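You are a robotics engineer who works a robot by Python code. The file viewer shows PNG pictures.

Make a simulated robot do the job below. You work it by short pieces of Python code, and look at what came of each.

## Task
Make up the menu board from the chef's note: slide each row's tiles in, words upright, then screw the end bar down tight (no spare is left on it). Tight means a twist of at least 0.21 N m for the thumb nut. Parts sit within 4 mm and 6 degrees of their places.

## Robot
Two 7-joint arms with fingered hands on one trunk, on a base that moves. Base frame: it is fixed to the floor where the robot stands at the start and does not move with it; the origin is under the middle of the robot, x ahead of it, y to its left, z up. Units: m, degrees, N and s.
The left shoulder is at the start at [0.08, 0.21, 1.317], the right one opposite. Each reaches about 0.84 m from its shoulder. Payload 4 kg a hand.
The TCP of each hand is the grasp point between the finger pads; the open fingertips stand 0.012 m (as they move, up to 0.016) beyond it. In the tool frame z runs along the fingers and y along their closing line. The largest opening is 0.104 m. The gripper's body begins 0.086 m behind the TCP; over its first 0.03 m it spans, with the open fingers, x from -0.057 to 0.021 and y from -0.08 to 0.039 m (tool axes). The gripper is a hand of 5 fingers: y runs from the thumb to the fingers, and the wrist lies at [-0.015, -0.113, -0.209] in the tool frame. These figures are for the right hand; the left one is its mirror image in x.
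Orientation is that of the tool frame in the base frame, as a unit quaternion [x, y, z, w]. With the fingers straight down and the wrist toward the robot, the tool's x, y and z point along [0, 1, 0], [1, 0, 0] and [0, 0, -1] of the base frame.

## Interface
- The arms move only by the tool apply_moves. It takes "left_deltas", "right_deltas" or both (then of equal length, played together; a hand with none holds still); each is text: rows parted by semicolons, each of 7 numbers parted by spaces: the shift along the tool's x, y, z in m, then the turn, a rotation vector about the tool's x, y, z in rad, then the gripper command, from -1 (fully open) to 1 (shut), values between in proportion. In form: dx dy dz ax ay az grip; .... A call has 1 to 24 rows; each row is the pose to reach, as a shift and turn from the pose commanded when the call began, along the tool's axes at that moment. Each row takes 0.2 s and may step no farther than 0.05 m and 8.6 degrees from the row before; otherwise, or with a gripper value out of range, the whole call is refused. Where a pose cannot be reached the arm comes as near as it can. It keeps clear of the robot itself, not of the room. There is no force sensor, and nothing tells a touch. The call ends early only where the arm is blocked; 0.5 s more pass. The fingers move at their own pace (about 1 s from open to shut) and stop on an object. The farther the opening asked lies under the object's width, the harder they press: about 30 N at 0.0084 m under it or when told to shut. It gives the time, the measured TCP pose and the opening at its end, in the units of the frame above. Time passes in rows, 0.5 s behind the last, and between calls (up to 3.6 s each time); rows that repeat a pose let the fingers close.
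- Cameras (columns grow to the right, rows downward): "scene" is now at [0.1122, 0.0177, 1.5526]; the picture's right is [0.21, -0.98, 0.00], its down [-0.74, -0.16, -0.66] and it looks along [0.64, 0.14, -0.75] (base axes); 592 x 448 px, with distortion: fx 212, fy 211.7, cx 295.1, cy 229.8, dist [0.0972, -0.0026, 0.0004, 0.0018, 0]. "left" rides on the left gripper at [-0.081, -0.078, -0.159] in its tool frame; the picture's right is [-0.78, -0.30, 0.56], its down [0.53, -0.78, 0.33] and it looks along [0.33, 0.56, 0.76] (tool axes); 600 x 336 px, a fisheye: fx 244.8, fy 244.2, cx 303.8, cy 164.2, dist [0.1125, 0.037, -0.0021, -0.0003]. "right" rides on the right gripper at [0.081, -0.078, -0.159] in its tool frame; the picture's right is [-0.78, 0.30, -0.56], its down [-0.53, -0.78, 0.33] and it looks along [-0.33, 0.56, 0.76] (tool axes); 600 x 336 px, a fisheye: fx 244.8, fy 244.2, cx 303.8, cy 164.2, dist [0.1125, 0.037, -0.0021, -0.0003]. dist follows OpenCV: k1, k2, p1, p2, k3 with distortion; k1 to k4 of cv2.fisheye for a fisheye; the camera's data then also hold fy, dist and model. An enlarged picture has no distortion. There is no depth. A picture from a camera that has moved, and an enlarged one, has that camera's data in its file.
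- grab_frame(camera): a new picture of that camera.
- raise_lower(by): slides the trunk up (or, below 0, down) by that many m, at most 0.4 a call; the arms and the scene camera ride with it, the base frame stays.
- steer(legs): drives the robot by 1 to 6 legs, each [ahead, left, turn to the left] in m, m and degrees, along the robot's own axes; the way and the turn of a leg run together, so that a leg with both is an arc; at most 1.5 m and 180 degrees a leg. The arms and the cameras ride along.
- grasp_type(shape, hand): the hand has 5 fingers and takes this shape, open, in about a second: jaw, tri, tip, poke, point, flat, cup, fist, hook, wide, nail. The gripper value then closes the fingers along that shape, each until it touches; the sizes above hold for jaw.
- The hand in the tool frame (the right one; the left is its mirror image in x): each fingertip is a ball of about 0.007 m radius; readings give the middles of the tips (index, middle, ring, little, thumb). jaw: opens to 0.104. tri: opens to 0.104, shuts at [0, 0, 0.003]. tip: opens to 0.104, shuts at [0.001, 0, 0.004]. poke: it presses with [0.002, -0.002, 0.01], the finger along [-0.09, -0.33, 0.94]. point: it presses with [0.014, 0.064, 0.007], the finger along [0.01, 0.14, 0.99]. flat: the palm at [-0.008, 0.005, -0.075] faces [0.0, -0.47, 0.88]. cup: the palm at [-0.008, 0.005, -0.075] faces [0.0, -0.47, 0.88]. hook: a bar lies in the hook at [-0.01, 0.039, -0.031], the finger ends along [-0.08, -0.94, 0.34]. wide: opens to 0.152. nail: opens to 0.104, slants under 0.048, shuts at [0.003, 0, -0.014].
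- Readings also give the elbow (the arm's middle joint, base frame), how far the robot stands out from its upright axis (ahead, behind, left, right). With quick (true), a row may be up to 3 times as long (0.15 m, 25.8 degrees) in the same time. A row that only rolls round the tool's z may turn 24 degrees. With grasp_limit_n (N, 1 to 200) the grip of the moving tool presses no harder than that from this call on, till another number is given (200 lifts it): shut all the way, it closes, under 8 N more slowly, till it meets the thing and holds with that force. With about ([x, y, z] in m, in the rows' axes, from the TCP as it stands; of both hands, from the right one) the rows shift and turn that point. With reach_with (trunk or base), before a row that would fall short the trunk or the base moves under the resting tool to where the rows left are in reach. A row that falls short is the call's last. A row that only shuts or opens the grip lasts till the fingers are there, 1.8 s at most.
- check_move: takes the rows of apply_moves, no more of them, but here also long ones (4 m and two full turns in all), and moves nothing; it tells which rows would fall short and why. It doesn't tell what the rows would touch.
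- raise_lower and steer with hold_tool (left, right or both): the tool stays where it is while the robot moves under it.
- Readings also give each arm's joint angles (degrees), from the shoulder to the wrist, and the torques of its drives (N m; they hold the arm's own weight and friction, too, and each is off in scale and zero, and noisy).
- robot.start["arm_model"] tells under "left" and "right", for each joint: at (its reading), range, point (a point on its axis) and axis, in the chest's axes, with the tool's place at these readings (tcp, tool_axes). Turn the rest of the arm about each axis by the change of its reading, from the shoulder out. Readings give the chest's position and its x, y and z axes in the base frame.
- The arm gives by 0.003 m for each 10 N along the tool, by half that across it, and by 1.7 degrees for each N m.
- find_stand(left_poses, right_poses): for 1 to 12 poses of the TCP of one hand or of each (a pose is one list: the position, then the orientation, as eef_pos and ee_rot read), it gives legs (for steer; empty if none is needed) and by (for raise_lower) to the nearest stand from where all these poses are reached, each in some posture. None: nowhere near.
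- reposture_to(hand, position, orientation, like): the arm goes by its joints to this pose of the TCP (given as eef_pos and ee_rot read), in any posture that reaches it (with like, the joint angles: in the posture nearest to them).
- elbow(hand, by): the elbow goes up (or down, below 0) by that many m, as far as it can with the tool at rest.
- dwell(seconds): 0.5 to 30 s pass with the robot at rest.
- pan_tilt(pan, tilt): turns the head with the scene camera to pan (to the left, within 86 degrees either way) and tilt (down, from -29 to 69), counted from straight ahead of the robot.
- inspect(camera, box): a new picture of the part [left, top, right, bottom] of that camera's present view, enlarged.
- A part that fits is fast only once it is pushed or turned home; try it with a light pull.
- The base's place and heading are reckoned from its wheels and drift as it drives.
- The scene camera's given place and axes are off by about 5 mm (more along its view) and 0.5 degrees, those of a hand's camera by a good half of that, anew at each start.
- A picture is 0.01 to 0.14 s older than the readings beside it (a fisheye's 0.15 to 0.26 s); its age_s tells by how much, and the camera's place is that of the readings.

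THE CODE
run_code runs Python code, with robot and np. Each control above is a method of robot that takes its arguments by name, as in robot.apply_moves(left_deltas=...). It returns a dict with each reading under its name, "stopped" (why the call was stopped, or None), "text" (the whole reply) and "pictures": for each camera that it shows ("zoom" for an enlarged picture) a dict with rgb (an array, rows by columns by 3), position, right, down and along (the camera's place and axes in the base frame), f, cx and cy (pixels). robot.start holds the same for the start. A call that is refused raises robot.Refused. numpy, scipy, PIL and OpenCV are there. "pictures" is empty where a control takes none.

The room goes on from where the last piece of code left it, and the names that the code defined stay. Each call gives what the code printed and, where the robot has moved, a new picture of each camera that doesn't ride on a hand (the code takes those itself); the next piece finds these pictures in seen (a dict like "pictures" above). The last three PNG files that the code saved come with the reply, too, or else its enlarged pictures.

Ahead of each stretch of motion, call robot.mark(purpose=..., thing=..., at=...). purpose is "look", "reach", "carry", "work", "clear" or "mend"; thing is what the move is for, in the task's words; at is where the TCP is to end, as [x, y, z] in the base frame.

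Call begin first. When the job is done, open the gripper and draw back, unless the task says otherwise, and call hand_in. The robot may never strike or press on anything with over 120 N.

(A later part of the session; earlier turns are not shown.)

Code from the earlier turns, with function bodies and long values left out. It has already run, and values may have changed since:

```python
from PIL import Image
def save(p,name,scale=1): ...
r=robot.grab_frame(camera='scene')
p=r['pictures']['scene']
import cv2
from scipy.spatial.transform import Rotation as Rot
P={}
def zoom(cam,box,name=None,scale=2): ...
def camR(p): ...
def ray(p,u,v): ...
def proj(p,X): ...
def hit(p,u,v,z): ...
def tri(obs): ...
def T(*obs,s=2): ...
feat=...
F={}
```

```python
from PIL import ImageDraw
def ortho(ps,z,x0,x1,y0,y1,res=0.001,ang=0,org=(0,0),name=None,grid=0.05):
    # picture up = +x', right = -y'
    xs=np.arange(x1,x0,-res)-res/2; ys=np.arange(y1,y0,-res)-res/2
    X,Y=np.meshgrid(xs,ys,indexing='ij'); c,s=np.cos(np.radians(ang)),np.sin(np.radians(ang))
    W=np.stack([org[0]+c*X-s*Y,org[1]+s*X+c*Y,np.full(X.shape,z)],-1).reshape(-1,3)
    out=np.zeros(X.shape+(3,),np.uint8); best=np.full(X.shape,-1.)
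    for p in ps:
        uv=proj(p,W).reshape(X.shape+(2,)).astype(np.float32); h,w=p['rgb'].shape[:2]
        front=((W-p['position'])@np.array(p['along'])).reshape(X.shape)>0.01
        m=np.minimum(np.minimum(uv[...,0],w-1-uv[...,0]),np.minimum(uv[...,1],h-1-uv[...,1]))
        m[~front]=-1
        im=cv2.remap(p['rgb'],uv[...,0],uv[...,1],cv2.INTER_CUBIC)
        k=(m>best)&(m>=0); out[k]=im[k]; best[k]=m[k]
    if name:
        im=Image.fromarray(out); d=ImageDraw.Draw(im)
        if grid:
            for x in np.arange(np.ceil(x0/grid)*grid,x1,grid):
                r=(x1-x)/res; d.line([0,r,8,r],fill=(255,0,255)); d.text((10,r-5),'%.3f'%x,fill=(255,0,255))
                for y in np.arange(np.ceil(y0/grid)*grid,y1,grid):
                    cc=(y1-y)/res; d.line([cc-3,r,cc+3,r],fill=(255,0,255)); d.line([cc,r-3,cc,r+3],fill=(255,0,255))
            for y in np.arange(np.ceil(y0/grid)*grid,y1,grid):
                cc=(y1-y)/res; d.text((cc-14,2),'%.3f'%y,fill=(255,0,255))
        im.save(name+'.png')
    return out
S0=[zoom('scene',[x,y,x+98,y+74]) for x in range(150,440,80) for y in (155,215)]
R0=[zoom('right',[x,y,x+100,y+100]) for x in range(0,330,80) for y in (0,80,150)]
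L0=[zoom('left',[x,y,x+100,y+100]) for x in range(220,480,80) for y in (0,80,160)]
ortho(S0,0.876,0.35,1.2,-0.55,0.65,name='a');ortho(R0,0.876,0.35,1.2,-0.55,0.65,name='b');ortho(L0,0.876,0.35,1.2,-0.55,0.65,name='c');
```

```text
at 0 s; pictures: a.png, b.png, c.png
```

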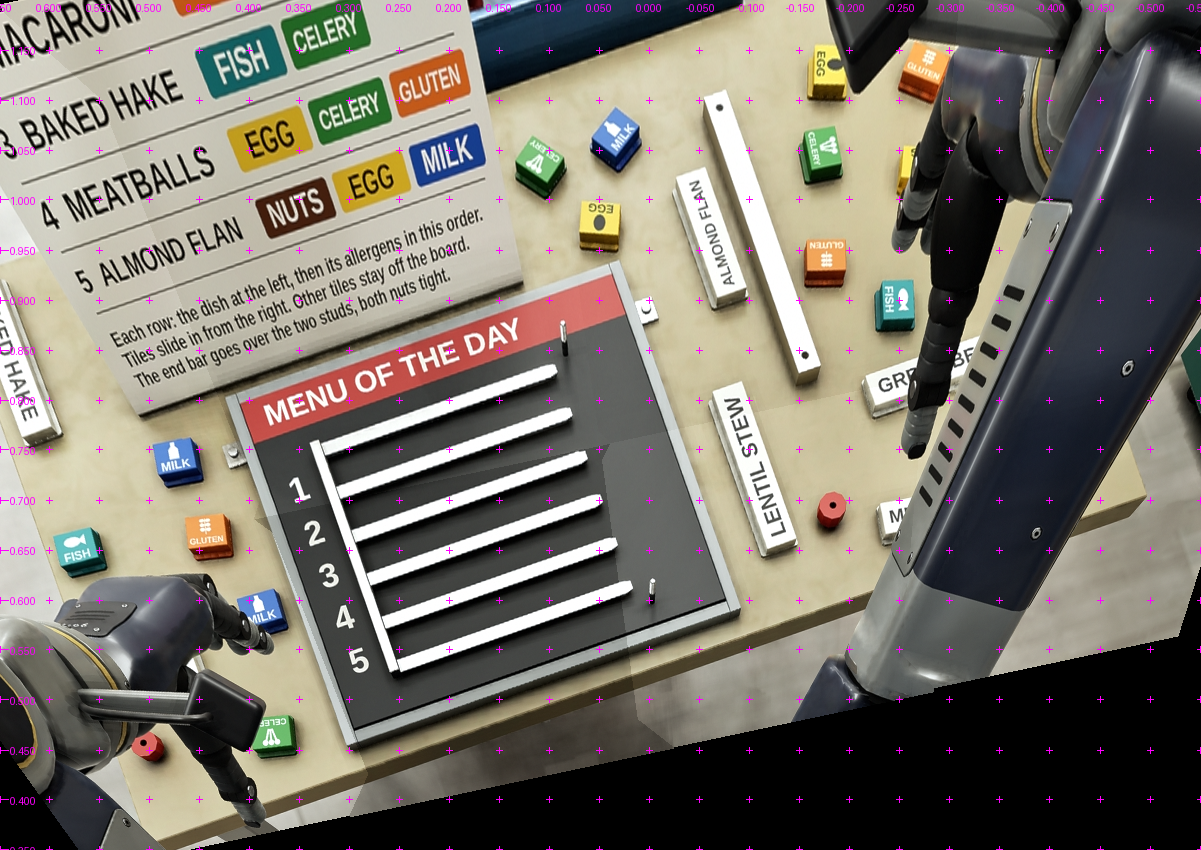

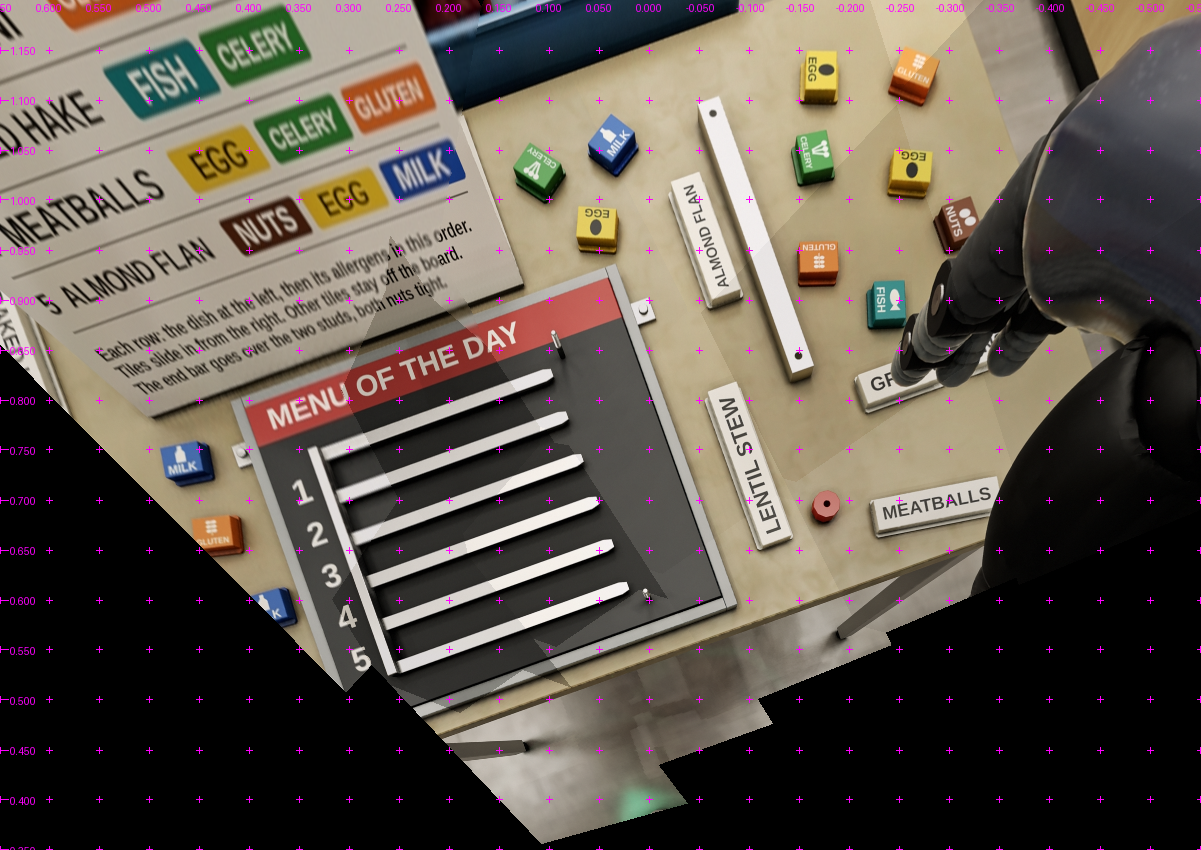

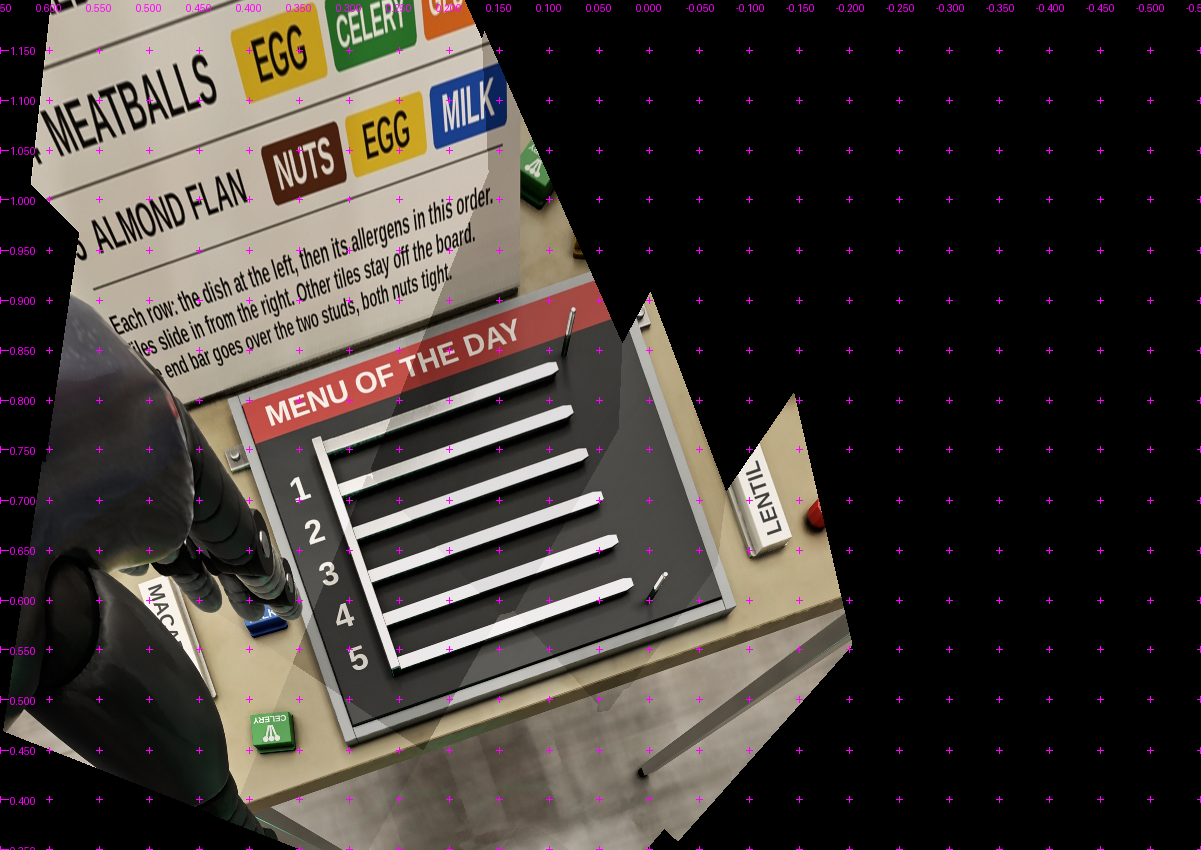

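```python
import time
AM=robot.start['arm_model']
def rotm(a,t):
    a=np.array(a,float);a/=np.linalg.norm(a);K=np.array([[0,-a[2],a[1]],[a[2],0,-a[0]],[-a[1],a[0],0]])
    return np.eye(3)+np.sin(t)*K+(1-np.cos(t))*K@K
def fk(h,q,full=False):
    m=AM[h];R=np.eye(3);t=np.zeros(3);pts=[];axs=[]
    for i in range(7):
        p=np.array(m['point'][i]);a=np.array(m['axis'][i])
        pts.append(R@p+t);axs.append(R@a)
        Ri=rotm(a,np.radians(q[i]-m['at'][i]));t=R@(p-Ri@p)+t;R=R@Ri
    pos=R@np.array(m['tcp'])+t;Rt=R@np.array(m['tool_axes']).T
    return (pos,Rt,np.array(pts),np.array(axs)) if full else (pos,Rt)
for h in AM:
    pos,Rt,pts,axs=fk(h,[0,0,0,0,0,0,0],True);print(h,pos,'\n',Rt,'\n',pts,'\n',axs)
ps=seen['scene'] if 'seen' in globals() and seen else robot.start['pictures']['scene']
for z in (0.2,0.3,0.4): print(z,hit(ps,286,386,z),hit(ps,326,397,z),hit(ps,247,418,z))
t0=time.time()
r=robot.check_move(right_deltas='0 0.1 0.28 0 0 0 -1; 0 0.1 0.28 0 0 -1.5 -1; 0 0.1 0.28 0 0 -3.0 -1');print(r,time.time()-t0)
```

```text
left [ 0.0435  0.1947 -0.8352] 
 [[ 0.0001  0.7999 -0.6001]
 [ 1.      0.0004  0.0006]
 [ 0.0007 -0.6001 -0.7999]] 
 [[ 0.0768  0.2091  0.0704]
 [ 0.077   0.2091  0.0004]
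 [ 0.0771  0.2092 -0.0896]
 [ 0.0576  0.2093 -0.2996]
 [ 0.0778  0.2094 -0.3956]
 [ 0.0783  0.2096 -0.5996]
 [ 0.0784  0.2096 -0.6697]] 
 [[-0.0023 -0.0006  1.    ]
 [-0.     -1.     -0.0007]
 [-0.0022 -0.0006  1.    ]
 [-0.     -1.     -0.0007]
 [-0.0022 -0.0008  1.    ]
 [ 0.     -1.     -0.0008]
 [-0.0021 -0.0007  1.    ]]
right [ 0.0437 -0.1953 -0.8353] 
 [[ 0.      0.8001 -0.5999]
 [ 1.      0.0004  0.0006]
 [ 0.0007 -0.5999 -0.8001]] 
 [[ 0.0768 -0.2109  0.0701]
 [ 0.077  -0.2109  0.0001]
 [ 0.0772 -0.2108 -0.0899]
 [ 0.0577 -0.2107 -0.2999]
 [ 0.0779 -0.2106 -0.3959]
 [ 0.0784 -0.2104 -0.5999]
 [ 0.0786 -0.2104 -0.6698]] 
 [[ 0.0023  0.0006 -1.    ]
 [-0.     -1.     -0.0006]
 [ 0.0023  0.0006 -1.    ]
 [-0.0001 -1.     -0.0007]
 [ 0.0025  0.0007 -1.0001]
 [-0.0001 -1.     -0.0007]
 [ 0.0024  0.0007 -1.    ]]
0.2 [0.2396 0.092  0.2   ] [ 0.242  -0.1072  0.2   ] [0.097  0.2411 0.2   ]
0.3 [0.2301 0.0865 0.3   ] [ 0.2324 -0.0979  0.3   ] [0.0981 0.2246 0.3   ]
0.4 [0.2207 0.081  0.4   ] [ 0.2228 -0.0887  0.4   ] [0.0993 0.2081 0.4   ]
{'stopped': None, 'text': 'right hand would fall short: row 2, 3 (row 2: joint 4 at its end (1 is at the shoulder); short by 0.001 m and 9.0 degrees; no clear posture reaches the last pose from here; it does with the base 0.2 m ahead and 0.0 to the left; with reach_with the robot looks for a place from which the rows are in reach)\nright fingertips at the last pose, as now bent (base frame): [[0.589, -0.136, 0.883], [0.59, -0.119, 0.882], [0.592, -0.102, 0.886], [0.597, -0.087, 0.905], [0.705, -0.146, 0.884]]', 'right hand would fall short': 'row 2, 3 (row 2: joint 4 at its end (1 is at the shoulder); short by 0.001 m and 9.0 degrees; no clear posture reaches the last pose from here; it does with the base 0.2 m ahead and 0.0 to the left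; with reach_with the robot looks for a place from which the rows are in reach)', 'right fingertips at the last pose, as now bent (base frame)': [[0.589, -0.136, 0.883], [0.59, -0.119, 0.882], [0.592, -0.102, 0.886], [0.597, -0.087, 0.905], [0.705, -0.146, 0.884]], 'pictures': {}} 1.6369297504425049
at 0 s; pictures: scene
```

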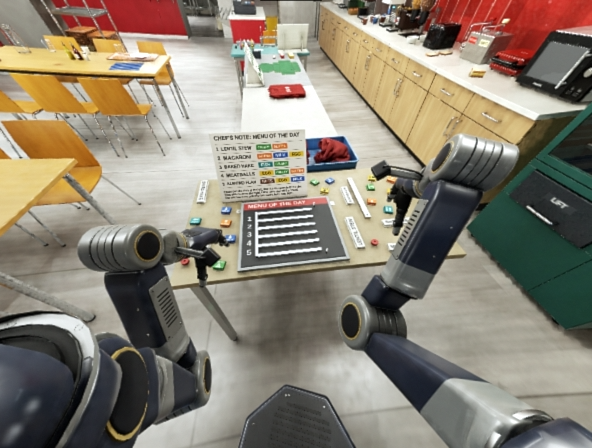

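```python
def Rz(t): c,s=np.cos(t),np.sin(t); return np.array([[c,-s,0],[s,c,0],[0,0,1]])
def Ry(t): c,s=np.cos(t),np.sin(t); return np.array([[c,0,s],[0,1,0],[-s,0,c]])
def Rx(t): c,s=np.cos(t),np.sin(t); return np.array([[1,0,0],[0,c,-s],[0,s,c]])
RD=np.array([[0,1,0],[1,0,0],[0,0,-1.]]).T
def Ryaw(y): return Rz(np.radians(y))@RD
RT0=np.array([[0,.8,-.6],[1,0,0],[0,-.6,-.8]])
LIM=np.array(AM['left']['range'])
def wr(a): return (a+180)%360-180
def zyz(R,sg):
    # R = Rz(a) Ry(-b) Rz(c), batch
    b=sg*np.arccos(np.clip(R[:,2,2],-1,1)); s=-np.sign(b+1e-12)
    a=np.arctan2(s*R[:,1,2],s*R[:,0,2]); c=np.arctan2(s*R[:,2,1],-s*R[:,2,0])
    return np.degrees(np.stack([a,b,c],1))
PSI=np.radians(np.arange(-180,180,5.))
def ik_all(h,pos,R,s2=1,s6=-1):
    """pos,R in chest axes. returns q (n,7), elbow (n,3), wrist"""
    sg=1 if h=='left' else -1
    S=np.array([0.077,0.21*sg,0]); W=pos+R@np.array([0.015*sg,-0.113,-0.209]); d=W-S; L=np.linalg.norm(d)
    e=np.array([-0.02,0,-0.3]); f=np.array([0.02,0,-0.3]); l=np.linalg.norm(e); 
    if L>2*l-1e-4: return None
    q4=2*np.arccos(L/2/l)-2*np.arctan(0.02/0.3)
    w0=e+Ry(-q4)@f; w0/=np.linalg.norm(w0); n=d/L
    e0=e-(e@w0)*w0; e0/=np.linalg.norm(e0); A=np.stack([w0,e0,np.cross(w0,e0)],1)
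    dn=np.array([0,0,-1.]); dn=dn-(dn@n)*n; dn/=np.linalg.norm(dn); out=np.cross(n,dn)*sg
    E=np.cos(PSI)[:,None]*dn+np.sin(PSI)[:,None]*out
    B=np.stack([np.tile(n,(len(PSI),1)),E,np.cross(n,E)],2); R3=B@A.T
    qa=zyz(R3,s2); Rw=np.transpose(R3@Ry(-q4),(0,2,1))@R@RT0.T; qb=zyz(Rw,s6)
    q=np.concatenate([qa,np.full((len(PSI),1),np.degrees(q4)),qb],1); q[:,[0,2,4,6]]*=sg
    return q,S+R3@e,W
for h in AM:
    p_,R_=fk(h,AM[h]['at']); q,E,W=ik_all(h,p_,R_); i=np.argmin(np.abs(q-AM[h]['at']).sum(1)); print(q[i],AM[h]['at'],np.degrees(PSI[i]),E[i])
def margin(h,pos,R,zc,zt=0.865):
    best=-99;bq=None
    for s2 in (1,-1):
        o=ik_all(h,pos,R,s2,-1)
        if o is None: return -99,None
        q,E,W=o; m=np.minimum(q-LIM[:,0],LIM[:,1]-q).min(1)
        sg=1 if h=='left' else -1
        m=np.where((E[:,2]+zc>zt+0.10)&((E[:,1]*sg>0.2)|(E[:,0]>0.22))&(np.abs(PSI)<2.4),m,-90)
        i=m.argmax()
        if m[i]>best: best=m[i];bq=q[i]
    return best,bq
for zc in (1.2,1.32,1.42):
    print('chest z',zc)
    for x,y in [(0.3,-0.05),(0.4,-0.05),(0.5,-0.05),(0.3,-0.2),(0.45,-0.2),(0.6,-0.2),(0.3,-0.45),(0.5,-0.45),(0.65,-0.4),(0.4,0.1)]:
        print((x,y),' '.join('%d:%d'%(a,margin('right',np.array([x,y,0.88-zc]),Ryaw(a),zc)[0]) for a in range(-150,181,30)))
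```

```text
[  27.9264   16.3554    0.      134.7505   18.3035 -116.1803  -14.6489] [36.15, 16.34, -8.54, 134.75, 20.43, -115.31, -12.5] 0.0 [ 0.1347  0.2406 -0.2935]
[ -31.9845   55.25     30.4901   98.4627  -28.5809 -106.2023  -13.9624] [-30.28, 54.24, 27.91, 98.53, -26.66, -106.93, -12.24] -25.0 [ 0.2724 -0.076  -0.1852]
chest z 1.2
(0.3, -0.05) -150:27 -120:20 -90:6 -60:-2 -30:12 0:16 30:12 60:17 90:27 120:39 150:40 180:34
(0.4, -0.05) -150:19 -120:4 -90:0 -60:14 -30:25 0:29 30:28 60:35 90:47 120:45 150:34 180:25
(0.5, -0.05) -150:8 -120:20 -90:17 -60:24 -30:31 0:42 30:48 60:57 90:51 120:37 150:23 180:11
(0.3, -0.2) -150:25 -120:13 -90:0 -60:6 -30:7 0:4 30:10 60:19 90:28 120:37 150:33 180:29
(0.45, -0.2) -150:25 -120:35 -90:19 -60:26 -30:33 0:30 30:36 60:40 90:47 120:36 150:26 180:18
(0.6, -0.2) -150:-99 -120:13 -90:39 -60:53 -30:58 0:54 30:58 60:52 90:33 120:-99 150:-99 180:-99
(0.3, -0.45) -150:44 -120:38 -90:27 -60:21 -30:24 0:27 30:22 60:14 90:18 120:24 150:25 180:34
(0.5, -0.45) -150:25 -120:43 -90:54 -60:57 -30:51 0:40 30:35 60:38 90:23 120:-99 150:-99 180:7
(0.65, -0.4) -150:-99 -120:-99 -90:24 -60:48 -30:57 0:52 30:33 60:-99 90:-99 120:-99 150:-99 180:-99
(0.4, 0.1) -150:11 -120:-2 -90:7 -60:19 -30:26 0:34 30:45 60:49 90:57 120:49 150:35 180:20
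chest z 1.32
(0.3, -0.05) -150:28 -120:18 -90:4 -60:4 -30:29 0:33 30:30 60:33 90:32 120:42 150:39 180:33
(0.4, -0.05) -150:17 -120:10 -90:5 -60:16 -30:27 0:44 30:43 60:45 90:52 120:47 150:38 180:28
(0.5, -0.05) -150:-99 -120:17 -90:31 -60:29 -30:35 0:48 30:61 60:62 90:57 120:38 150:14 180:-99
(0.3, -0.2) -150:24 -120:12 -90:4 -60:27 -30:26 0:25 30:28 60:36 90:29 120:33 150:31 180:28
(0.45, -0.2) -150:28 -120:37 -90:22 -60:26 -30:43 0:45 30:44 60:40 90:49 120:38 150:29 180:17
(0.6, -0.2) -150:-99 -120:-99 -90:26 -60:51 -30:61 0:63 30:59 60:42 90:7 120:-99 150:-99 180:-99
(0.3, -0.45) -150:43 -120:44 -90:33 -60:37 -30:40 0:43 30:33 60:23 90:21 120:27 150:28 180:35
(0.5, -0.45) -150:14 -120:43 -90:61 -60:65 -30:60 0:49 30:42 60:31 90:-99 120:-99 150:-99 180:-99
(0.65, -0.4) -150:-99 -120:-99 -90:-99 -60:31 -30:41 0:36 30:7 60:-99 90:-99 120:-99 150:-99 180:-99
(0.4, 0.1) -150:-99 -120:-2 -90:11 -60:21 -30:29 0:36 30:51 60:62 90:62 120:55 150:35 180:11
chest z 1.42
(0.3, -0.05) -150:24 -120:10 -90:5 -60:18 -30:45 0:47 30:43 60:48 90:44 120:44 150:42 180:36
(0.4, -0.05) -150:5 -120:22 -90:15 -60:23 -30:42 0:61 30:60 60:56 90:57 120:51 150:36 180:23
(0.5, -0.05) -150:-99 -120:-99 -90:10 -60:36 -30:46 0:65 30:65 60:55 90:37 120:3 150:-99 180:-99
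(0.3, -0.2) -150:17 -120:7 -90:20 -60:41 -30:37 0:33 30:39 60:46 90:35 120:33 150:33 180:29
(0.45, -0.2) -150:21 -120:40 -90:26 -60:39 -30:60 0:62 30:60 60:49 90:50 120:33 150:18 180:2
(0.6, -0.2) -150:-99 -120:-99 -90:-99 -60:27 -30:44 0:47 30:39 60:12 90:-99 120:-99 150:-99 180:-99
(0.3, -0.45) -150:44 -120:38 -90:48 -60:48 -30:47 0:53 30:41 60:27 90:25 120:20 150:21 180:37
(0.5, -0.45) -150:-99 -120:14 -90:42 -60:55 -30:58 0:50 30:31 60:-99 90:-99 120:-99 150:-99 180:-99
(0.65, -0.4) -150:-99 -120:-99 -90:-99 -60:-99 -30:11 0:-99 30:-99 60:-99 90:-99 120:-99 150:-99 180:-99
(0.4, 0.1) -150:-99 -120:-99 -90:-99 -60:22 -30:37 0:46 30:67 60:64 90:53 120:33 150:-99 180:-99
at 0 s; pictures: none, as the robot has not moved
```

```python
TA=19.6
def toT(X): return Rz(np.radians(-TA))@np.array(X)
pn=zoom('scene',[200,120,320,210])
cs={'TL':(48,73),'TR':(516,46),'BL':(107,407),'BR':(530,373)}
bl=toT(hit(pn,*cs['BL'],0.865));br=toT(hit(pn,*cs['BR'],0.865));print(bl,br)
for k,vv in (('TL',bl[1]),('TR',br[1])):
    o,d=ray(pn,*cs[k]);o=toT(o);d=toT(d);print(k,o+d*(vv-o[1])/d[1])
print(toT(hit(pn,*cs['TL'],1.15)),toT(hit(pn,*cs['TR'],1.15)))
rowu=[0.783,0.738,0.694,0.650,0.605]
def ev(h,st,u,v,yaw,z=0.88):
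    u0,v0,hd,zc=st
    p=Rz(np.radians(-hd))@np.array([u-u0,v-v0,z-zc]); return margin(h,p,Ryaw(yaw-hd),zc)[0]
Lt=[('HAKE',0.99,0.315,-90),('HAKE-',0.96,0.315,-90),('MAC',0.676,0.258,-85),('FISH',0.80,0.32,-100),('FISH0',0.80,0.32,-10),('CEL-17',0.564,0.197,-17),('CEL73',0.564,0.197,73),('CEL-197',0.564,0.197,-197),('GLU',0.774,0.19,-107),('MILK',0.686,0.17,-100),
 ('r3 0',0.694,-0.28,0),('r2 0',0.738,-0.26,0),('r3 -90',0.694,-0.32,-90),('r3 -180',0.694,-0.25,-180)]
for st in [(0.33,0.05,0,1.28),(0.35,0.08,0,1.28),(0.33,0.1,-15,1.28),(0.30,0.12,-20,1.28),(0.32,0.15,-25,1.28),(0.32,-0.12,0,1.28)]:
    print(st,' '.join('%s:%d'%(n,ev('left',st,u,v,y)) for n,u,v,y in Lt))
Rt=[('LS',0.68,-0.34,90),('AF',0.885,-0.375,88),('MB',0.553,-0.504,-9),('CelA35',1.007,-0.241,35),('CelA-55',1.007,-0.241,-55),('CelA125',1.007,-0.241,125),('EggA68',0.935,-0.28,68),('EggA-22',0.935,-0.28,-22),('EggB',1.003,-0.537,-20),('CelB',0.929,-0.505,-12),('GluA',0.971,-0.627,-45),('GluA45',0.971,-0.627,45),('EggC-25',0.883,-0.59,-25),('EggC-115',0.883,-0.59,-115),('GluB-20',0.828,-0.475,-20),('GluB-110',0.828,-0.475,-110),('Nuts',0.819,-0.62,5),('MilkA',1.01,-0.322,22),
 ('r5 0',0.605,-0.21,0),('r5 90',0.605,-0.2,90),('r5 180',0.605,-0.21,180),('r1 180',0.783,-0.21,180),('r1 -90',0.783,-0.21,-90),('r4 -90',0.65,-0.21,-90),('r2 180',0.738,-0.21,180)]
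for st in [(0.32,-0.12,0,1.28),(0.32,-0.2,0,1.28),(0.33,-0.28,0,1.28),(0.30,-0.3,15,1.28),(0.30,-0.35,20,1.28),(0.28,-0.4,30,1.28)]:
    print(st,' '.join('%s:%d'%(n,ev('right',st,u,v,y)) for n,u,v,y in Rt))
```

```text
[0.9226 0.2222 0.865 ] [ 0.9184 -0.1916  0.865 ]
TL [1.0752 0.2222 1.1201]
TR [ 1.0601 -0.1916  1.1261]
[1.0087 0.2054 1.15  ] [ 1.0069 -0.182   1.15  ]
(0.33, 0.05, 0, 1.28) HAKE:-99 HAKE-:-99 MAC:29 FISH:41 FISH0:42 CEL-17:13 CEL73:12 CEL-197:26 GLU:45 MILK:44 r3 0:17 r2 0:19 r3 -90:14 r3 -180:-99
(0.35, 0.08, 0, 1.28) HAKE:-99 HAKE-:4 MAC:28 FISH:42 FISH0:41 CEL-17:13 CEL73:16 CEL-197:28 GLU:47 MILK:44 r3 0:-99 r2 0:-99 r3 -90:-99 r3 -180:-99
(0.33, 0.1, -15, 1.28) HAKE:4 HAKE-:27 MAC:29 FISH:31 FISH0:36 CEL-17:10 CEL73:15 CEL-197:26 GLU:41 MILK:29 r3 0:9 r2 0:16 r3 -90:19 r3 -180:-99
(0.3, 0.12, -20, 1.28) HAKE:-99 HAKE-:20 MAC:30 FISH:30 FISH0:38 CEL-17:12 CEL73:16 CEL-197:28 GLU:40 MILK:30 r3 0:-99 r2 0:4 r3 -90:6 r3 -180:-99
(0.32, 0.15, -25, 1.28) HAKE:25 HAKE-:40 MAC:31 FISH:24 FISH0:32 CEL-17:13 CEL73:18 CEL-197:28 GLU:35 MILK:31 r3 0:-99 r2 0:-99 r3 -90:6 r3 -180:-99
(0.32, -0.12, 0, 1.28) HAKE:-99 HAKE-:-99 MAC:25 FISH:16 FISH0:40 CEL-17:24 CEL73:18 CEL-197:31 GLU:37 MILK:32 r3 0:34 r2 0:37 r3 -90:64 r3 -180:24
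(0.32, -0.12, 0, 1.28) LS:32 AF:34 MB:25 CelA35:33 CelA-55:10 CelA125:-99 EggA68:39 EggA-22:60 EggB:32 CelB:60 GluA:28 GluA45:-99 EggC-25:60 EggC-115:24 GluB-20:53 GluB-110:48 Nuts:43 MilkA:37 r5 0:21 r5 90:29 r5 180:32 r1 180:21 r1 -90:12 r4 -90:0 r2 180:26
(0.32, -0.2, 0, 1.28) LS:38 AF:42 MB:16 CelA35:29 CelA-55:-99 CelA125:-99 EggA68:40 EggA-22:52 EggB:42 CelB:61 GluA:42 GluA45:-99 EggC-25:59 EggC-115:33 GluB-20:44 GluB-110:44 Nuts:43 MilkA:38 r5 0:30 r5 90:36 r5 180:35 r1 180:19 r1 -90:12 r4 -90:-1 r2 180:26
(0.33, -0.28, 0, 1.28) LS:45 AF:48 MB:8 CelA35:23 CelA-55:-99 CelA125:-99 EggA68:40 EggA-22:46 EggB:50 CelB:62 GluA:52 GluA45:23 EggC-25:59 EggC-115:38 GluB-20:41 GluB-110:40 Nuts:44 MilkA:37 r5 0:23 r5 90:42 r5 180:37 r1 180:-99 r1 -90:16 r4 -90:-4 r2 180:24
(0.3, -0.3, 15, 1.28) LS:33 AF:54 MB:0 CelA35:35 CelA-55:-99 CelA125:-99 EggA68:49 EggA-22:58 EggB:57 CelB:60 GluA:59 GluA45:32 EggC-25:58 EggC-115:41 GluB-20:40 GluB-110:40 Nuts:40 MilkA:47 r5 0:22 r5 90:38 r5 180:37 r1 180:20 r1 -90:30 r4 -90:0 r2 180:28
(0.3, -0.35, 20, 1.28) LS:34 AF:56 MB:4 CelA35:36 CelA-55:-99 CelA125:-99 EggA68:51 EggA-22:56 EggB:62 CelB:59 GluA:65 GluA45:45 EggC-25:53 EggC-115:41 GluB-20:38 GluB-110:39 Nuts:39 MilkA:49 r5 0:22 r5 90:41 r5 180:39 r1 180:13 r1 -90:26 r4 -90:0 r2 180:28
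(0.28, -0.4, 30, 1.28) LS:31 AF:49 MB:11 CelA35:35 CelA-55:-99 CelA125:-99 EggA68:51 EggA-22:54 EggB:64 CelB:60 GluA:64 GluA45:40 EggC-25:51 EggC-115:41 GluB-20:36 GluB-110:38 Nuts:42 MilkA:49 r5 0:24 r5 90:44 r5 180:39 r1 180:5 r1 -90:21 r4 -90:12 r2 180:27
at 0 s; pictures: 051_zoom.png
```

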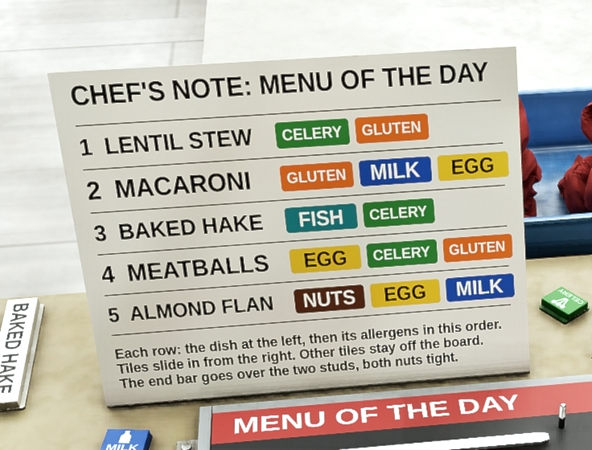

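```python
ps=robot.grab_frame(camera='scene')['pictures']['scene']; pl=robot.grab_frame(camera='left')['pictures']['left']; pr=robot.grab_frame(camera='right')['pictures']['right']
print('left foot',toT(tri([(ps,235,339),(pl,396,257)])[0]),toT(hit(ps,235,339,0)))
print('right foot',toT(tri([(pr,239,241),(pl,523,103)])[0]),toT(hit(pr,239,241,0)))
for u,v in [(286,386),(326,397),(247,418),(240,447),(355,447)]: print(hit(ps,u,v,0.22))
print('base', tri([(ps,286,386),(pl,489,255)]),tri([(ps,286,386),(pr,86,290)]),tri([(ps,326,397),(pl,550,226)]))
ST=dict(robot.start)
def pose(h,r=None):
    r=r or ST; return np.array(r[h+'_eef_pos'],float),Rot.from_quat(r[h+'_ee_rot']).as_matrix()
def rows_txt(h,poses,ref=None):
    p0,R0=ref or pose(h); out=[]; prev=np.zeros(3)
    for p,R,g in poses:
        rv=Rot.from_matrix(R0.T@R).as_rotvec(); a=np.linalg.norm(rv)
        if a>1e-6:
            c=[rv*(1+k*2*np.pi/a) for k in (-1,0,1)]; rv=min(c,key=lambda x:np.linalg.norm(x-prev))
        prev=rv
        out.append(' '.join('%.5f'%x for x in list(R0.T@(np.array(p)-p0))+list(rv))+' %.4f'%g)
    return '; '.join(out)
def emu(h,st,pts):
    u0,v0,hd,zc=st; ps_=[]
    for u,v,z,y in pts:
        p=Rz(np.radians(-hd))@np.array([u-u0,v-v0,z+1.3162-zc]); ps_.append((p,Ryaw(y-hd),0))
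    r=robot.check_move(**{h+'_deltas':rows_txt(h,ps_)})
    return r['text'].split('\n')[0]
print(emu('left',(0.32,0.16,-22,1.316),[(0.85,0.31,1.0,-50),(0.985,0.315,0.95,-90),(0.985,0.315,0.88,-90)]))
print(emu('left',(0.34,0.17,-22,1.316),[(0.85,0.31,1.0,-50),(0.985,0.315,0.95,-90),(0.985,0.315,0.88,-90)]))
A=(0.325,-0.15,0,1.316)
print(emu('right',A,[(0.7,-0.45,1.05,-5),(0.553,-0.504,0.98,-9),(0.553,-0.504,0.88,-9),(0.553,-0.504,0.95,-9),(0.65,-0.27,0.95,0),(0.65,-0.27,0.885,0),(0.65,-0.2,0.885,0)]))
print(emu('right',A,[(0.68,-0.34,0.95,90),(0.68,-0.34,0.88,90),(0.605,-0.27,0.95,0),(0.605,-0.27,0.885,0),(0.605,-0.2,0.885,0),(1.003,-0.537,0.95,-20),(1.003,-0.537,0.88,-20),(0.605,-0.25,0.885,90),(0.605,-0.15,0.885,90),(0.971,-0.627,0.95,-45),(0.971,-0.627,0.88,-45)]))
```

```text
left foot [0.5391 0.2917 0.0863] [0.5611 0.3173 0.    ]
right foot [ 0.5496 -0.6521  0.0496] [ 0.5606 -0.6679  0.    ]
[0.2377 0.0909 0.22  ]
[ 0.2401 -0.1053  0.22  ]
[0.0972 0.2378 0.22  ]
[0.0132 0.2348 0.22  ]
[ 0.1148 -0.2376  0.22  ]
base (array([0.251 , 0.1003, 0.0665]), [0.0015, 0.0015]) (array([0.2478, 0.0929, 0.1011]), [0.0047, 0.0047]) (array([ 0.2387, -0.1036,  0.2495]), [0.0017, 0.0017])
every row is in reach
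every row is in reach
every row is in reach
right hand would fall short: row 4 (row 4: joint 3 at its end (1 is at the shoulder); short by 0.019 m and 0.0 degrees; another posture of the arm reaches the last pose; with reach_with the robot looks for a place from which the rows are in reach)
at 0 s; pictures: scene
```

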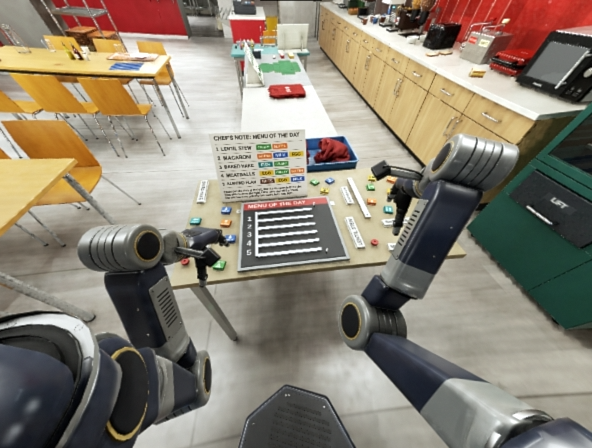

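```python
def show(h,st,u,v,yaw,z=0.885,step=3):
    u0,v0,hd,zc=st
    p=Rz(np.radians(-hd))@np.array([u-u0,v-v0,z-zc]); q,E,W=ik_all(h,p,Ryaw(yaw-hd))
    print(h,u,v,yaw,'wrist',W)
    for i in range(0,len(q),step):
        m=np.minimum(q[i]-LIM[:,0],LIM[:,1]-q[i]).min()
        if m>0 and -50<np.degrees(PSI[i])<110: print('  ',round(np.degrees(PSI[i])),np.round(q[i]),E[i].round(2),round(m))
for a in [(0.605,-0.27,0),(0.605,-0.2,0),(0.553,-0.504,-9),(0.605,-0.2,90),(0.738,-0.21,180),(0.828,-0.475,-20),(0.828,-0.475,-110)]: show('right',A,*a)
ortho(S0+[zoom('scene',[170,165,240,220])],0.877,0.5,1.12,0.1,0.42,res=0.0006,ang=TA,name='a');
```

```text
right 0.605 -0.27 0 wrist [ 0.167 -0.135 -0.222]
right 0.605 -0.2 0 wrist [ 0.167 -0.065 -0.222]
   30 [  64.   30. -143.  117.  -19.  -88.   84.] [ 0.14 -0.36 -0.25] 4
   45 [  47.   39. -136.  117.  -11.  -91.   96.] [ 0.2  -0.36 -0.23] 11
   60 [  33.   48. -134.  117.   -3.  -93.  109.] [ 0.26 -0.35 -0.19] 13
   75 [  22.   57. -135.  117.    6.  -92.  121.] [ 0.31 -0.32 -0.15] 12
   90 [  11.   65. -138.  117.   14.  -90.  134.] [ 0.35 -0.28 -0.11] 9
   105 [   1.   74. -142.  117.   21.  -86.  146.] [ 0.37 -0.23 -0.07] 5
right 0.553 -0.504 -9 wrist [ 0.114  -0.3511 -0.222 ]
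   -45 [ -36.   41.  144.  120.   13.  -95. -104.] [ 0.24 -0.08 -0.22] 3
right 0.605 -0.2 90 wrist [ 0.295 -0.163 -0.222]
   -45 [-102.   35.  120.  109.    5. -104. -109.] [ 0.02 -0.04 -0.24] 5
   30 [  90.   25. -122.  109.   51.  -74.  -57.] [ 0.06 -0.34 -0.27] 17
   45 [  77.   35. -120.  109.   57.  -64.  -49.] [ 0.1  -0.39 -0.24] 27
   60 [  68.   46. -121.  109.   62.  -53.  -42.] [ 0.14 -0.42 -0.2 ] 26
   75 [  59.   56. -124.  109.   66.  -42.  -34.] [ 0.19 -0.44 -0.16] 23
   90 [  51.   66. -129.  109.   68.  -31.  -26.] [ 0.24 -0.44 -0.11] 18
   105 [  42.   75. -135.  109.   67.  -20.  -15.] [ 0.28 -0.42 -0.06] 12
right 0.738 -0.21 180 wrist [ 0.526 -0.045 -0.222]
   45 [   3.   49.  -58.   50.   64. -113. -139.] [ 0.3  -0.24 -0.2 ] 2
   60 [   6.   55.  -73.   50.   78. -107. -137.] [ 0.32 -0.26 -0.18] 8
   75 [   7.   61.  -88.   50.   92. -100. -136.] [ 0.33 -0.26 -0.14] 15
   90 [   7.   68. -101.   50.  105.  -94. -137.] [ 0.35 -0.26 -0.11] 21
   105 [   5.   74. -114.   50.  119.  -88. -139.] [ 0.36 -0.25 -0.08] 27
right 0.828 -0.475 -20 wrist [ 0.3917 -0.3004 -0.222 ]
   -45 [-43.  36.  88.  90. -18. -58. -31.] [ 0.19 -0.08 -0.24] 57
   -30 [-40.  25.  75.  90. -13. -61. -19.] [ 0.16 -0.12 -0.27] 54
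   -15 [-26.  16.  52.  90.  -8. -63.  -7.] [ 0.13 -0.16 -0.29] 52
   0 [ 16.  11.  -0.  90.  -3. -64.   4.] [ 0.11 -0.22 -0.3 ] 51
   15 [ 58.  16. -52.  90.   3. -64.  16.] [ 0.1  -0.28 -0.29] 49
   30 [ 72.  25. -75.  90.   8. -63.  28.] [ 0.1  -0.33 -0.27] 35
   45 [ 75.  36. -88.  90.  13. -61.  40.] [ 0.1  -0.38 -0.24] 32
   60 [ 74.  46. -98.  90.  18. -58.  52.] [ 0.12 -0.43 -0.2 ] 33
   75 [  71.   57. -107.   90.   22.  -55.   63.] [ 0.14 -0.46 -0.16] 36
   90 [  66.   67. -116.   90.   25.  -50.   76.] [ 0.17 -0.47 -0.11] 31
   105 [  61.   76. -124.   90.   27.  -46.   89.] [ 0.21 -0.47 -0.06] 23
right 0.828 -0.475 -110 wrist [ 0.5276 -0.2137 -0.222 ]
   -45 [-29.  46.  62.  59. -76. -86.  92.] [ 0.25 -0.09 -0.22] 29
   -30 [-22.  40.  44.  59. -63. -93.  94.] [ 0.24 -0.13 -0.24] 22
   -15 [-12.  36.  23.  59. -50. -99.  98.] [ 0.23 -0.17 -0.25] 16
   0 [   0.   34.    0.   59.  -36. -104.  104.] [ 0.23 -0.21 -0.26] 11
   15 [  13.   36.  -23.   59.  -21. -108.  111.] [ 0.23 -0.25 -0.25] 7
   30 [  23.   40.  -44.   59.   -5. -109.  118.] [ 0.24 -0.29 -0.24] 6
   45 [  30.   46.  -62.   59.   10. -109.  126.] [ 0.25 -0.33 -0.22] 6
   60 [  33.   53.  -77.   59.   26. -107.  133.] [ 0.26 -0.35 -0.19] 8
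   75 [  34.   60.  -91.   59.   40. -103.  140.] [ 0.28 -0.37 -0.15] 12
   90 [  33.   67. -104.   59.   54.  -97.  145.] [ 0.3  -0.38 -0.11] 18
   105 [  30.   74. -116.   59.   68.  -91.  148.] [ 0.32 -0.37 -0.07] 24
at 0 s; pictures: a.png
```

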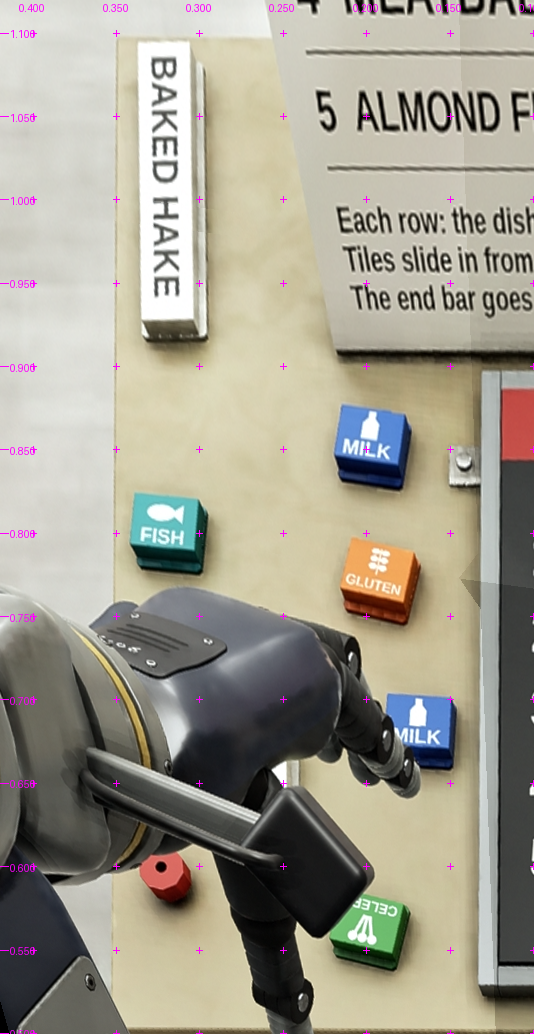

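```python
def cyc(u,v,y,ur,yp,v0=-0.30,v1=-0.2):
    o=[(u,v,0.95,y),(u,v,0.877,y),(u,v,0.94,y)]
    if abs(yp-y)>120: o.append(((u+ur)/2,(v+v0)/2,0.94,(y+yp)/2))
    return o+[(ur,v0,0.93,yp),(ur,v0,0.887,yp),(ur,v1,0.887,yp),(ur,v1,0.95,yp)]
def mid(a,b): return [tuple((np.array(a)+np.array(b))/2)]
r1,r2,r3,r4,r5=rowu
def seq(*cs):
    o=[]
    for c in cs:
        if o and abs(o[-1][3]-c[0][3])>120: o+=mid(o[-1],c[0])
        o+=c
    return o
C=dict(
MB=cyc(0.553,-0.504,-9,r4,0,-0.27),LS=cyc(0.68,-0.34,90,r1,0),AF=cyc(0.885,-0.375,88,r5,0,-0.27),
EggB=cyc(1.003,-0.537,-20,r4,90,-0.3,-0.17),CelB=cyc(0.929,-0.505,-12,r4,90,-0.25,-0.17),GluB=cyc(0.828,-0.475,-20,r4,180,-0.23),
Nuts=cyc(0.819,-0.62,5,r5,90,-0.3,-0.17),EggC=cyc(0.883,-0.59,-25,r5,180,-0.23),MilkA=cyc(1.01,-0.322,22,r5,0,-0.24),
CelA=cyc(1.007,-0.241,35,r1,-90,-0.32,-0.17),GluA=cyc(0.971,-0.627,-45,r1,0,-0.23),EggA=cyc(0.935,-0.28,-22,r2,180,-0.23),EggA2=cyc(0.935,-0.28,68,r2,-90,-0.23),
Fish=cyc(0.763,-0.526,-18,r3,90,-0.32,-0.17))
CL=dict(HK=[(0.78,0.23,0.96,-63),(r3,-0.3,0.94,0),(r3,-0.3,0.887,0),(r3,-0.2,0.887,0),(r3,-0.2,0.95,0)],
FishB=cyc(0.80,0.32,-10,r3,0,-0.31),FishB2=cyc(0.80,0.32,-100,r3,-90,-0.31,-0.17),CelC=cyc(0.564,0.197,-17,r3,-180,-0.23),CelC2=cyc(0.564,0.197,73,r3,-90,-0.23),
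Mac=cyc(0.676,0.258,-85,r2,0,-0.27),GluC=cyc(0.774,0.19,-107,r2,-90,-0.3,-0.17),MilkC=cyc(0.686,0.17,-100,r2,-90,-0.24,-0.17))
def short(t): return t[:170]
for A in [(0.295,-0.235,5,1.316),(0.30,-0.2,0,1.28)]:
    print(A)
    t0=time.time()
    for names in [('MB','EggB','CelB'),('CelB','GluB','AF'),('AF','Nuts','EggC'),('EggC','MilkA','LS'),('LS','CelA','GluA'),('GluA','EggA'),('GluA','EggA2')]:
        s=seq(*[C[n] for n in names])[:24]
        try: print(names,short(emu('right',A,s)))
        except robot.Refused as e: print(names,e)
    for names in [('HK','FishB','CelC'),('HK','FishB2','CelC2'),('Mac','GluC','MilkC')]:
        s=seq(*[CL[n] for n in names])[:24]
        try: print(names,short(emu('left',A,s)))
        except robot.Refused as e: print(names,e)
    print(time.time()-t0)
```

```text
(0.295, -0.235, 5, 1.316)
('MB', 'EggB', 'CelB') every row is in reach
('CelB', 'GluB', 'AF') every row is in reach
('AF', 'Nuts', 'EggC') every row is in reach
('EggC', 'MilkA', 'LS') every row is in reach
('LS', 'CelA', 'GluA') every row is in reach
('GluA', 'EggA') every row is in reach
('GluA', 'EggA2') every row is in reach
('HK', 'FishB', 'CelC') left hand would fall short: row 2, 3, 4, 9, 10, 11 (row 2: the arm would meet the other arm; short by 0.072 m and 9.0 degrees; another posture of the arm reaches the last
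('HK', 'FishB2', 'CelC2') left hand would fall short: row 2, 3, 4, 6, 7, 8, 9 (row 2: the arm would meet the other arm; short by 0.072 m and 9.0 degrees; another posture of the arm reaches the las
('Mac', 'GluC', 'MilkC') left hand would fall short: row 4, 5, 6, 9 (row 4: the arm would meet the other arm; short by 0.041 m and 7.0 degrees; another posture of the arm reaches the last pose; w
12.89751935005188
(0.3, -0.2, 0, 1.28)
('MB', 'EggB', 'CelB') every row is in reach
('CelB', 'GluB', 'AF') every row is in reach
('AF', 'Nuts', 'EggC') every row is in reach
('EggC', 'MilkA', 'LS') every row is in reach
('LS', 'CelA', 'GluA') every row is in reach
('GluA', 'EggA') every row is in reach
('GluA', 'EggA2') every row is in reach
('HK', 'FishB', 'CelC') left hand would fall short: row 2, 3, 4, 9, 10, 11, 17, 18, 19, 20 (row 2: the arm would meet the other arm; short by 0.074 m and 9.0 degrees; another posture of the arm 
('HK', 'FishB2', 'CelC2') left hand would fall short: row 2, 3, 4, 6, 7, 8 (row 2: the arm would meet the other arm; short by 0.074 m and 9.0 degrees; another posture of the arm reaches the last p
('Mac', 'GluC', 'MilkC') left hand would fall short: row 4, 5, 6 (row 4: the arm would meet the other arm; short by 0.041 m and 7.0 degrees; another posture of the arm reaches the last pose; with
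18.32438349723816
at 0 s; pictures: scene
```

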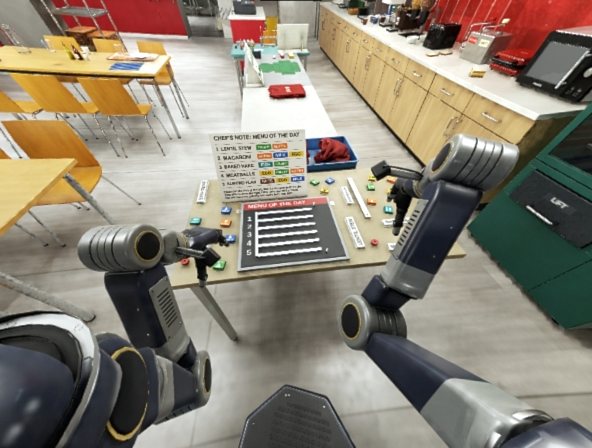

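```python
def emu2(st,ptsL,ptsR):
    u0,v0,hd,zc=st; kw={}
    n=max(len(ptsL),len(ptsR))
    for h,pts in (('left',ptsL),('right',ptsR)):
        pts=list(pts)+[pts[-1]]*(n-len(pts))
        kw[h+'_deltas']=rows_txt(h,[(Rz(np.radians(-hd))@np.array([u-u0,v-v0,z+1.3162-zc]),Ryaw(y-hd),0) for u,v,z,y in pts])
    r=robot.check_move(**kw)
    return ' | '.join(l[:200] for l in r['text'].split('\n') if 'fingertips' not in l)
for A in [(0.295,-0.235,5,1.316),(0.30,-0.2,0,1.316)]:
    print(A)
    for names in [('HK','FishB','CelC'),('HK','FishB2','CelC2'),('Mac','GluC','MilkC')]:
        s=seq(*[CL[n] for n in names])[:24]
        try: print(names,emu2(A,s,[(0.57,-0.56,1.02,-9)]))
        except robot.Refused as e: print(names,e)
for B in [(0.32,0.13,-20,1.316),(0.33,0.125,-20,1.316),(0.335,0.12,-24,1.316)]:
    print(B,emu('left',B,[(0.85,0.31,1.0,-50),(0.99,0.318,0.95,-90),(0.99,0.318,0.877,-90)])[:300])
```

```text
(0.295, -0.235, 5, 1.316)
('HK', 'FishB', 'CelC') every row is in reach
('HK', 'FishB2', 'CelC2') left hand would fall short: row 6, 7, 8, 9 (row 6: joint 4 at its end (1 is at the shoulder); short by 0.068 m and 12.0 degrees; another posture of the arm reaches the last pose; with reach_with the r
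('Mac', 'GluC', 'MilkC') left hand would fall short: row 9 (row 9: joint 4 at its end (1 is at the shoulder); short by 0.007 m and 0.0 degrees; another posture of the arm reaches the last pose; with reach_with the robot looks
(0.3, -0.2, 0, 1.316)
('HK', 'FishB', 'CelC') left hand would fall short: row 17, 18, 19, 20 (row 17: joint 1 at its end (1 is at the shoulder); short by 0.201 m and 73.0 degrees; another posture of the arm reaches the last pose; with reach_with 
('HK', 'FishB2', 'CelC2') left hand would fall short: row 6, 7, 8 (row 6: joint 4 at its end (1 is at the shoulder); short by 0.034 m and 6.0 degrees; another posture of the arm reaches the last pose; with reach_with the robot
('Mac', 'GluC', 'MilkC') every row is in reach
(0.32, 0.13, -20, 1.316) every row is in reach
(0.33, 0.125, -20, 1.316) every row is in reach
(0.335, 0.12, -24, 1.316) every row is in reach
at 0 s; pictures: scene
```

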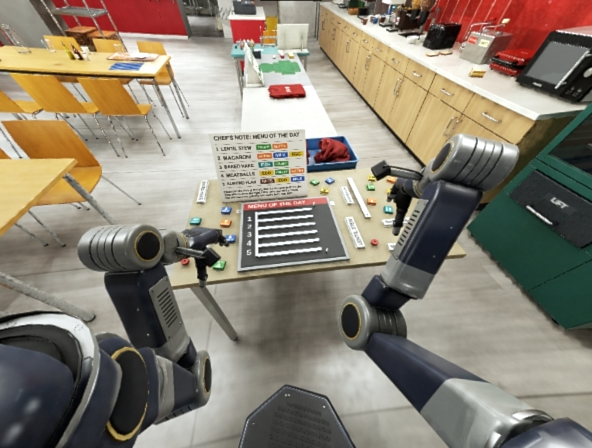

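```python
LOG=[]
def upd(r,quiet=False):
    for k,v in r.items():
        if k not in('pictures',): ST[k]=v
    LOG.append({k:v for k,v in r.items() if k not in('pictures','text')})
    if r.get('stopped'): print('STOPPED:',r['stopped'])
    for k in r:
        if 'short' in k: print(k,r[k])
    return r
robot.mark(purpose='reach',thing='tiles (shape the hand for them)',at=list(ST['right_eef_pos']))
r=upd(robot.grasp_type(shape='tip',hand='right'));print(r['text'])
p=robot.grab_frame(camera='right')['pictures']['right'];save(p,'a.png',2)
```

```text
time: 0.9
left_eef_pos: [0.3678, 0.2865, 1.086]
left_ee_rot: [0.707, 0.707, -0.001, 0.0]
left_opening: 0.1037
left_shape: jaw
left_fingertips: [[-0.0059, 0.0584, 0.003], [0.0114, 0.0593, 0.0037], [0.0277, 0.0595, 0.0002], [0.0434, 0.057, -0.0183], [-0.0005, -0.0583, 0.0018]]
left_joint angles: [36.2, 16.6, -8.5, 134.6, 20.5, -115.5, -12.5]
left_joint torques: [-0.5, 4.35, -0.08, 3.91, 0.16, 0.79, -0.04]
left_elbow: [0.1334, 0.2523, 1.0224]
right_eef_pos: [0.5478, -0.1375, 1.165]
right_ee_rot: [0.707, 0.707, -0.001, 0.0]
right_opening: 0.0985
right_shape: tip
right_fingertips: [[0.0001, 0.058, 0.0019], [-0.0091, -0.0034, -0.0415], [-0.0252, -0.0075, -0.0527], [-0.0367, -0.01, -0.055], [0.0001, -0.0589, 0.0015]]
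right_joint angles: [-30.2, 54.2, 27.9, 98.6, -26.7, -107.0, -12.3]
right_joint torques: [0.74, 12.89, -1.25, 1.7, 0.34, 0.93, 0.0]
right_elbow: [0.2748, -0.0846, 1.1252]
trunk travel left (down, up): [-0.692, 0.148]
robot x, y, heading: [0.0004, -0.0046, -0.2]
stands out: [0.615, 0.27, 0.35, 0.298]
chest position: [0.0023, 0.0004, 1.3162]
chest axes: [[1.0, 0.0, -0.0022], [0.0, 1.0, -0.0006], [0.0022, 0.0006, 1.0]]
head pan, tilt: [12.0, 48.8]
at 1 s; pictures: scene, a.png
```

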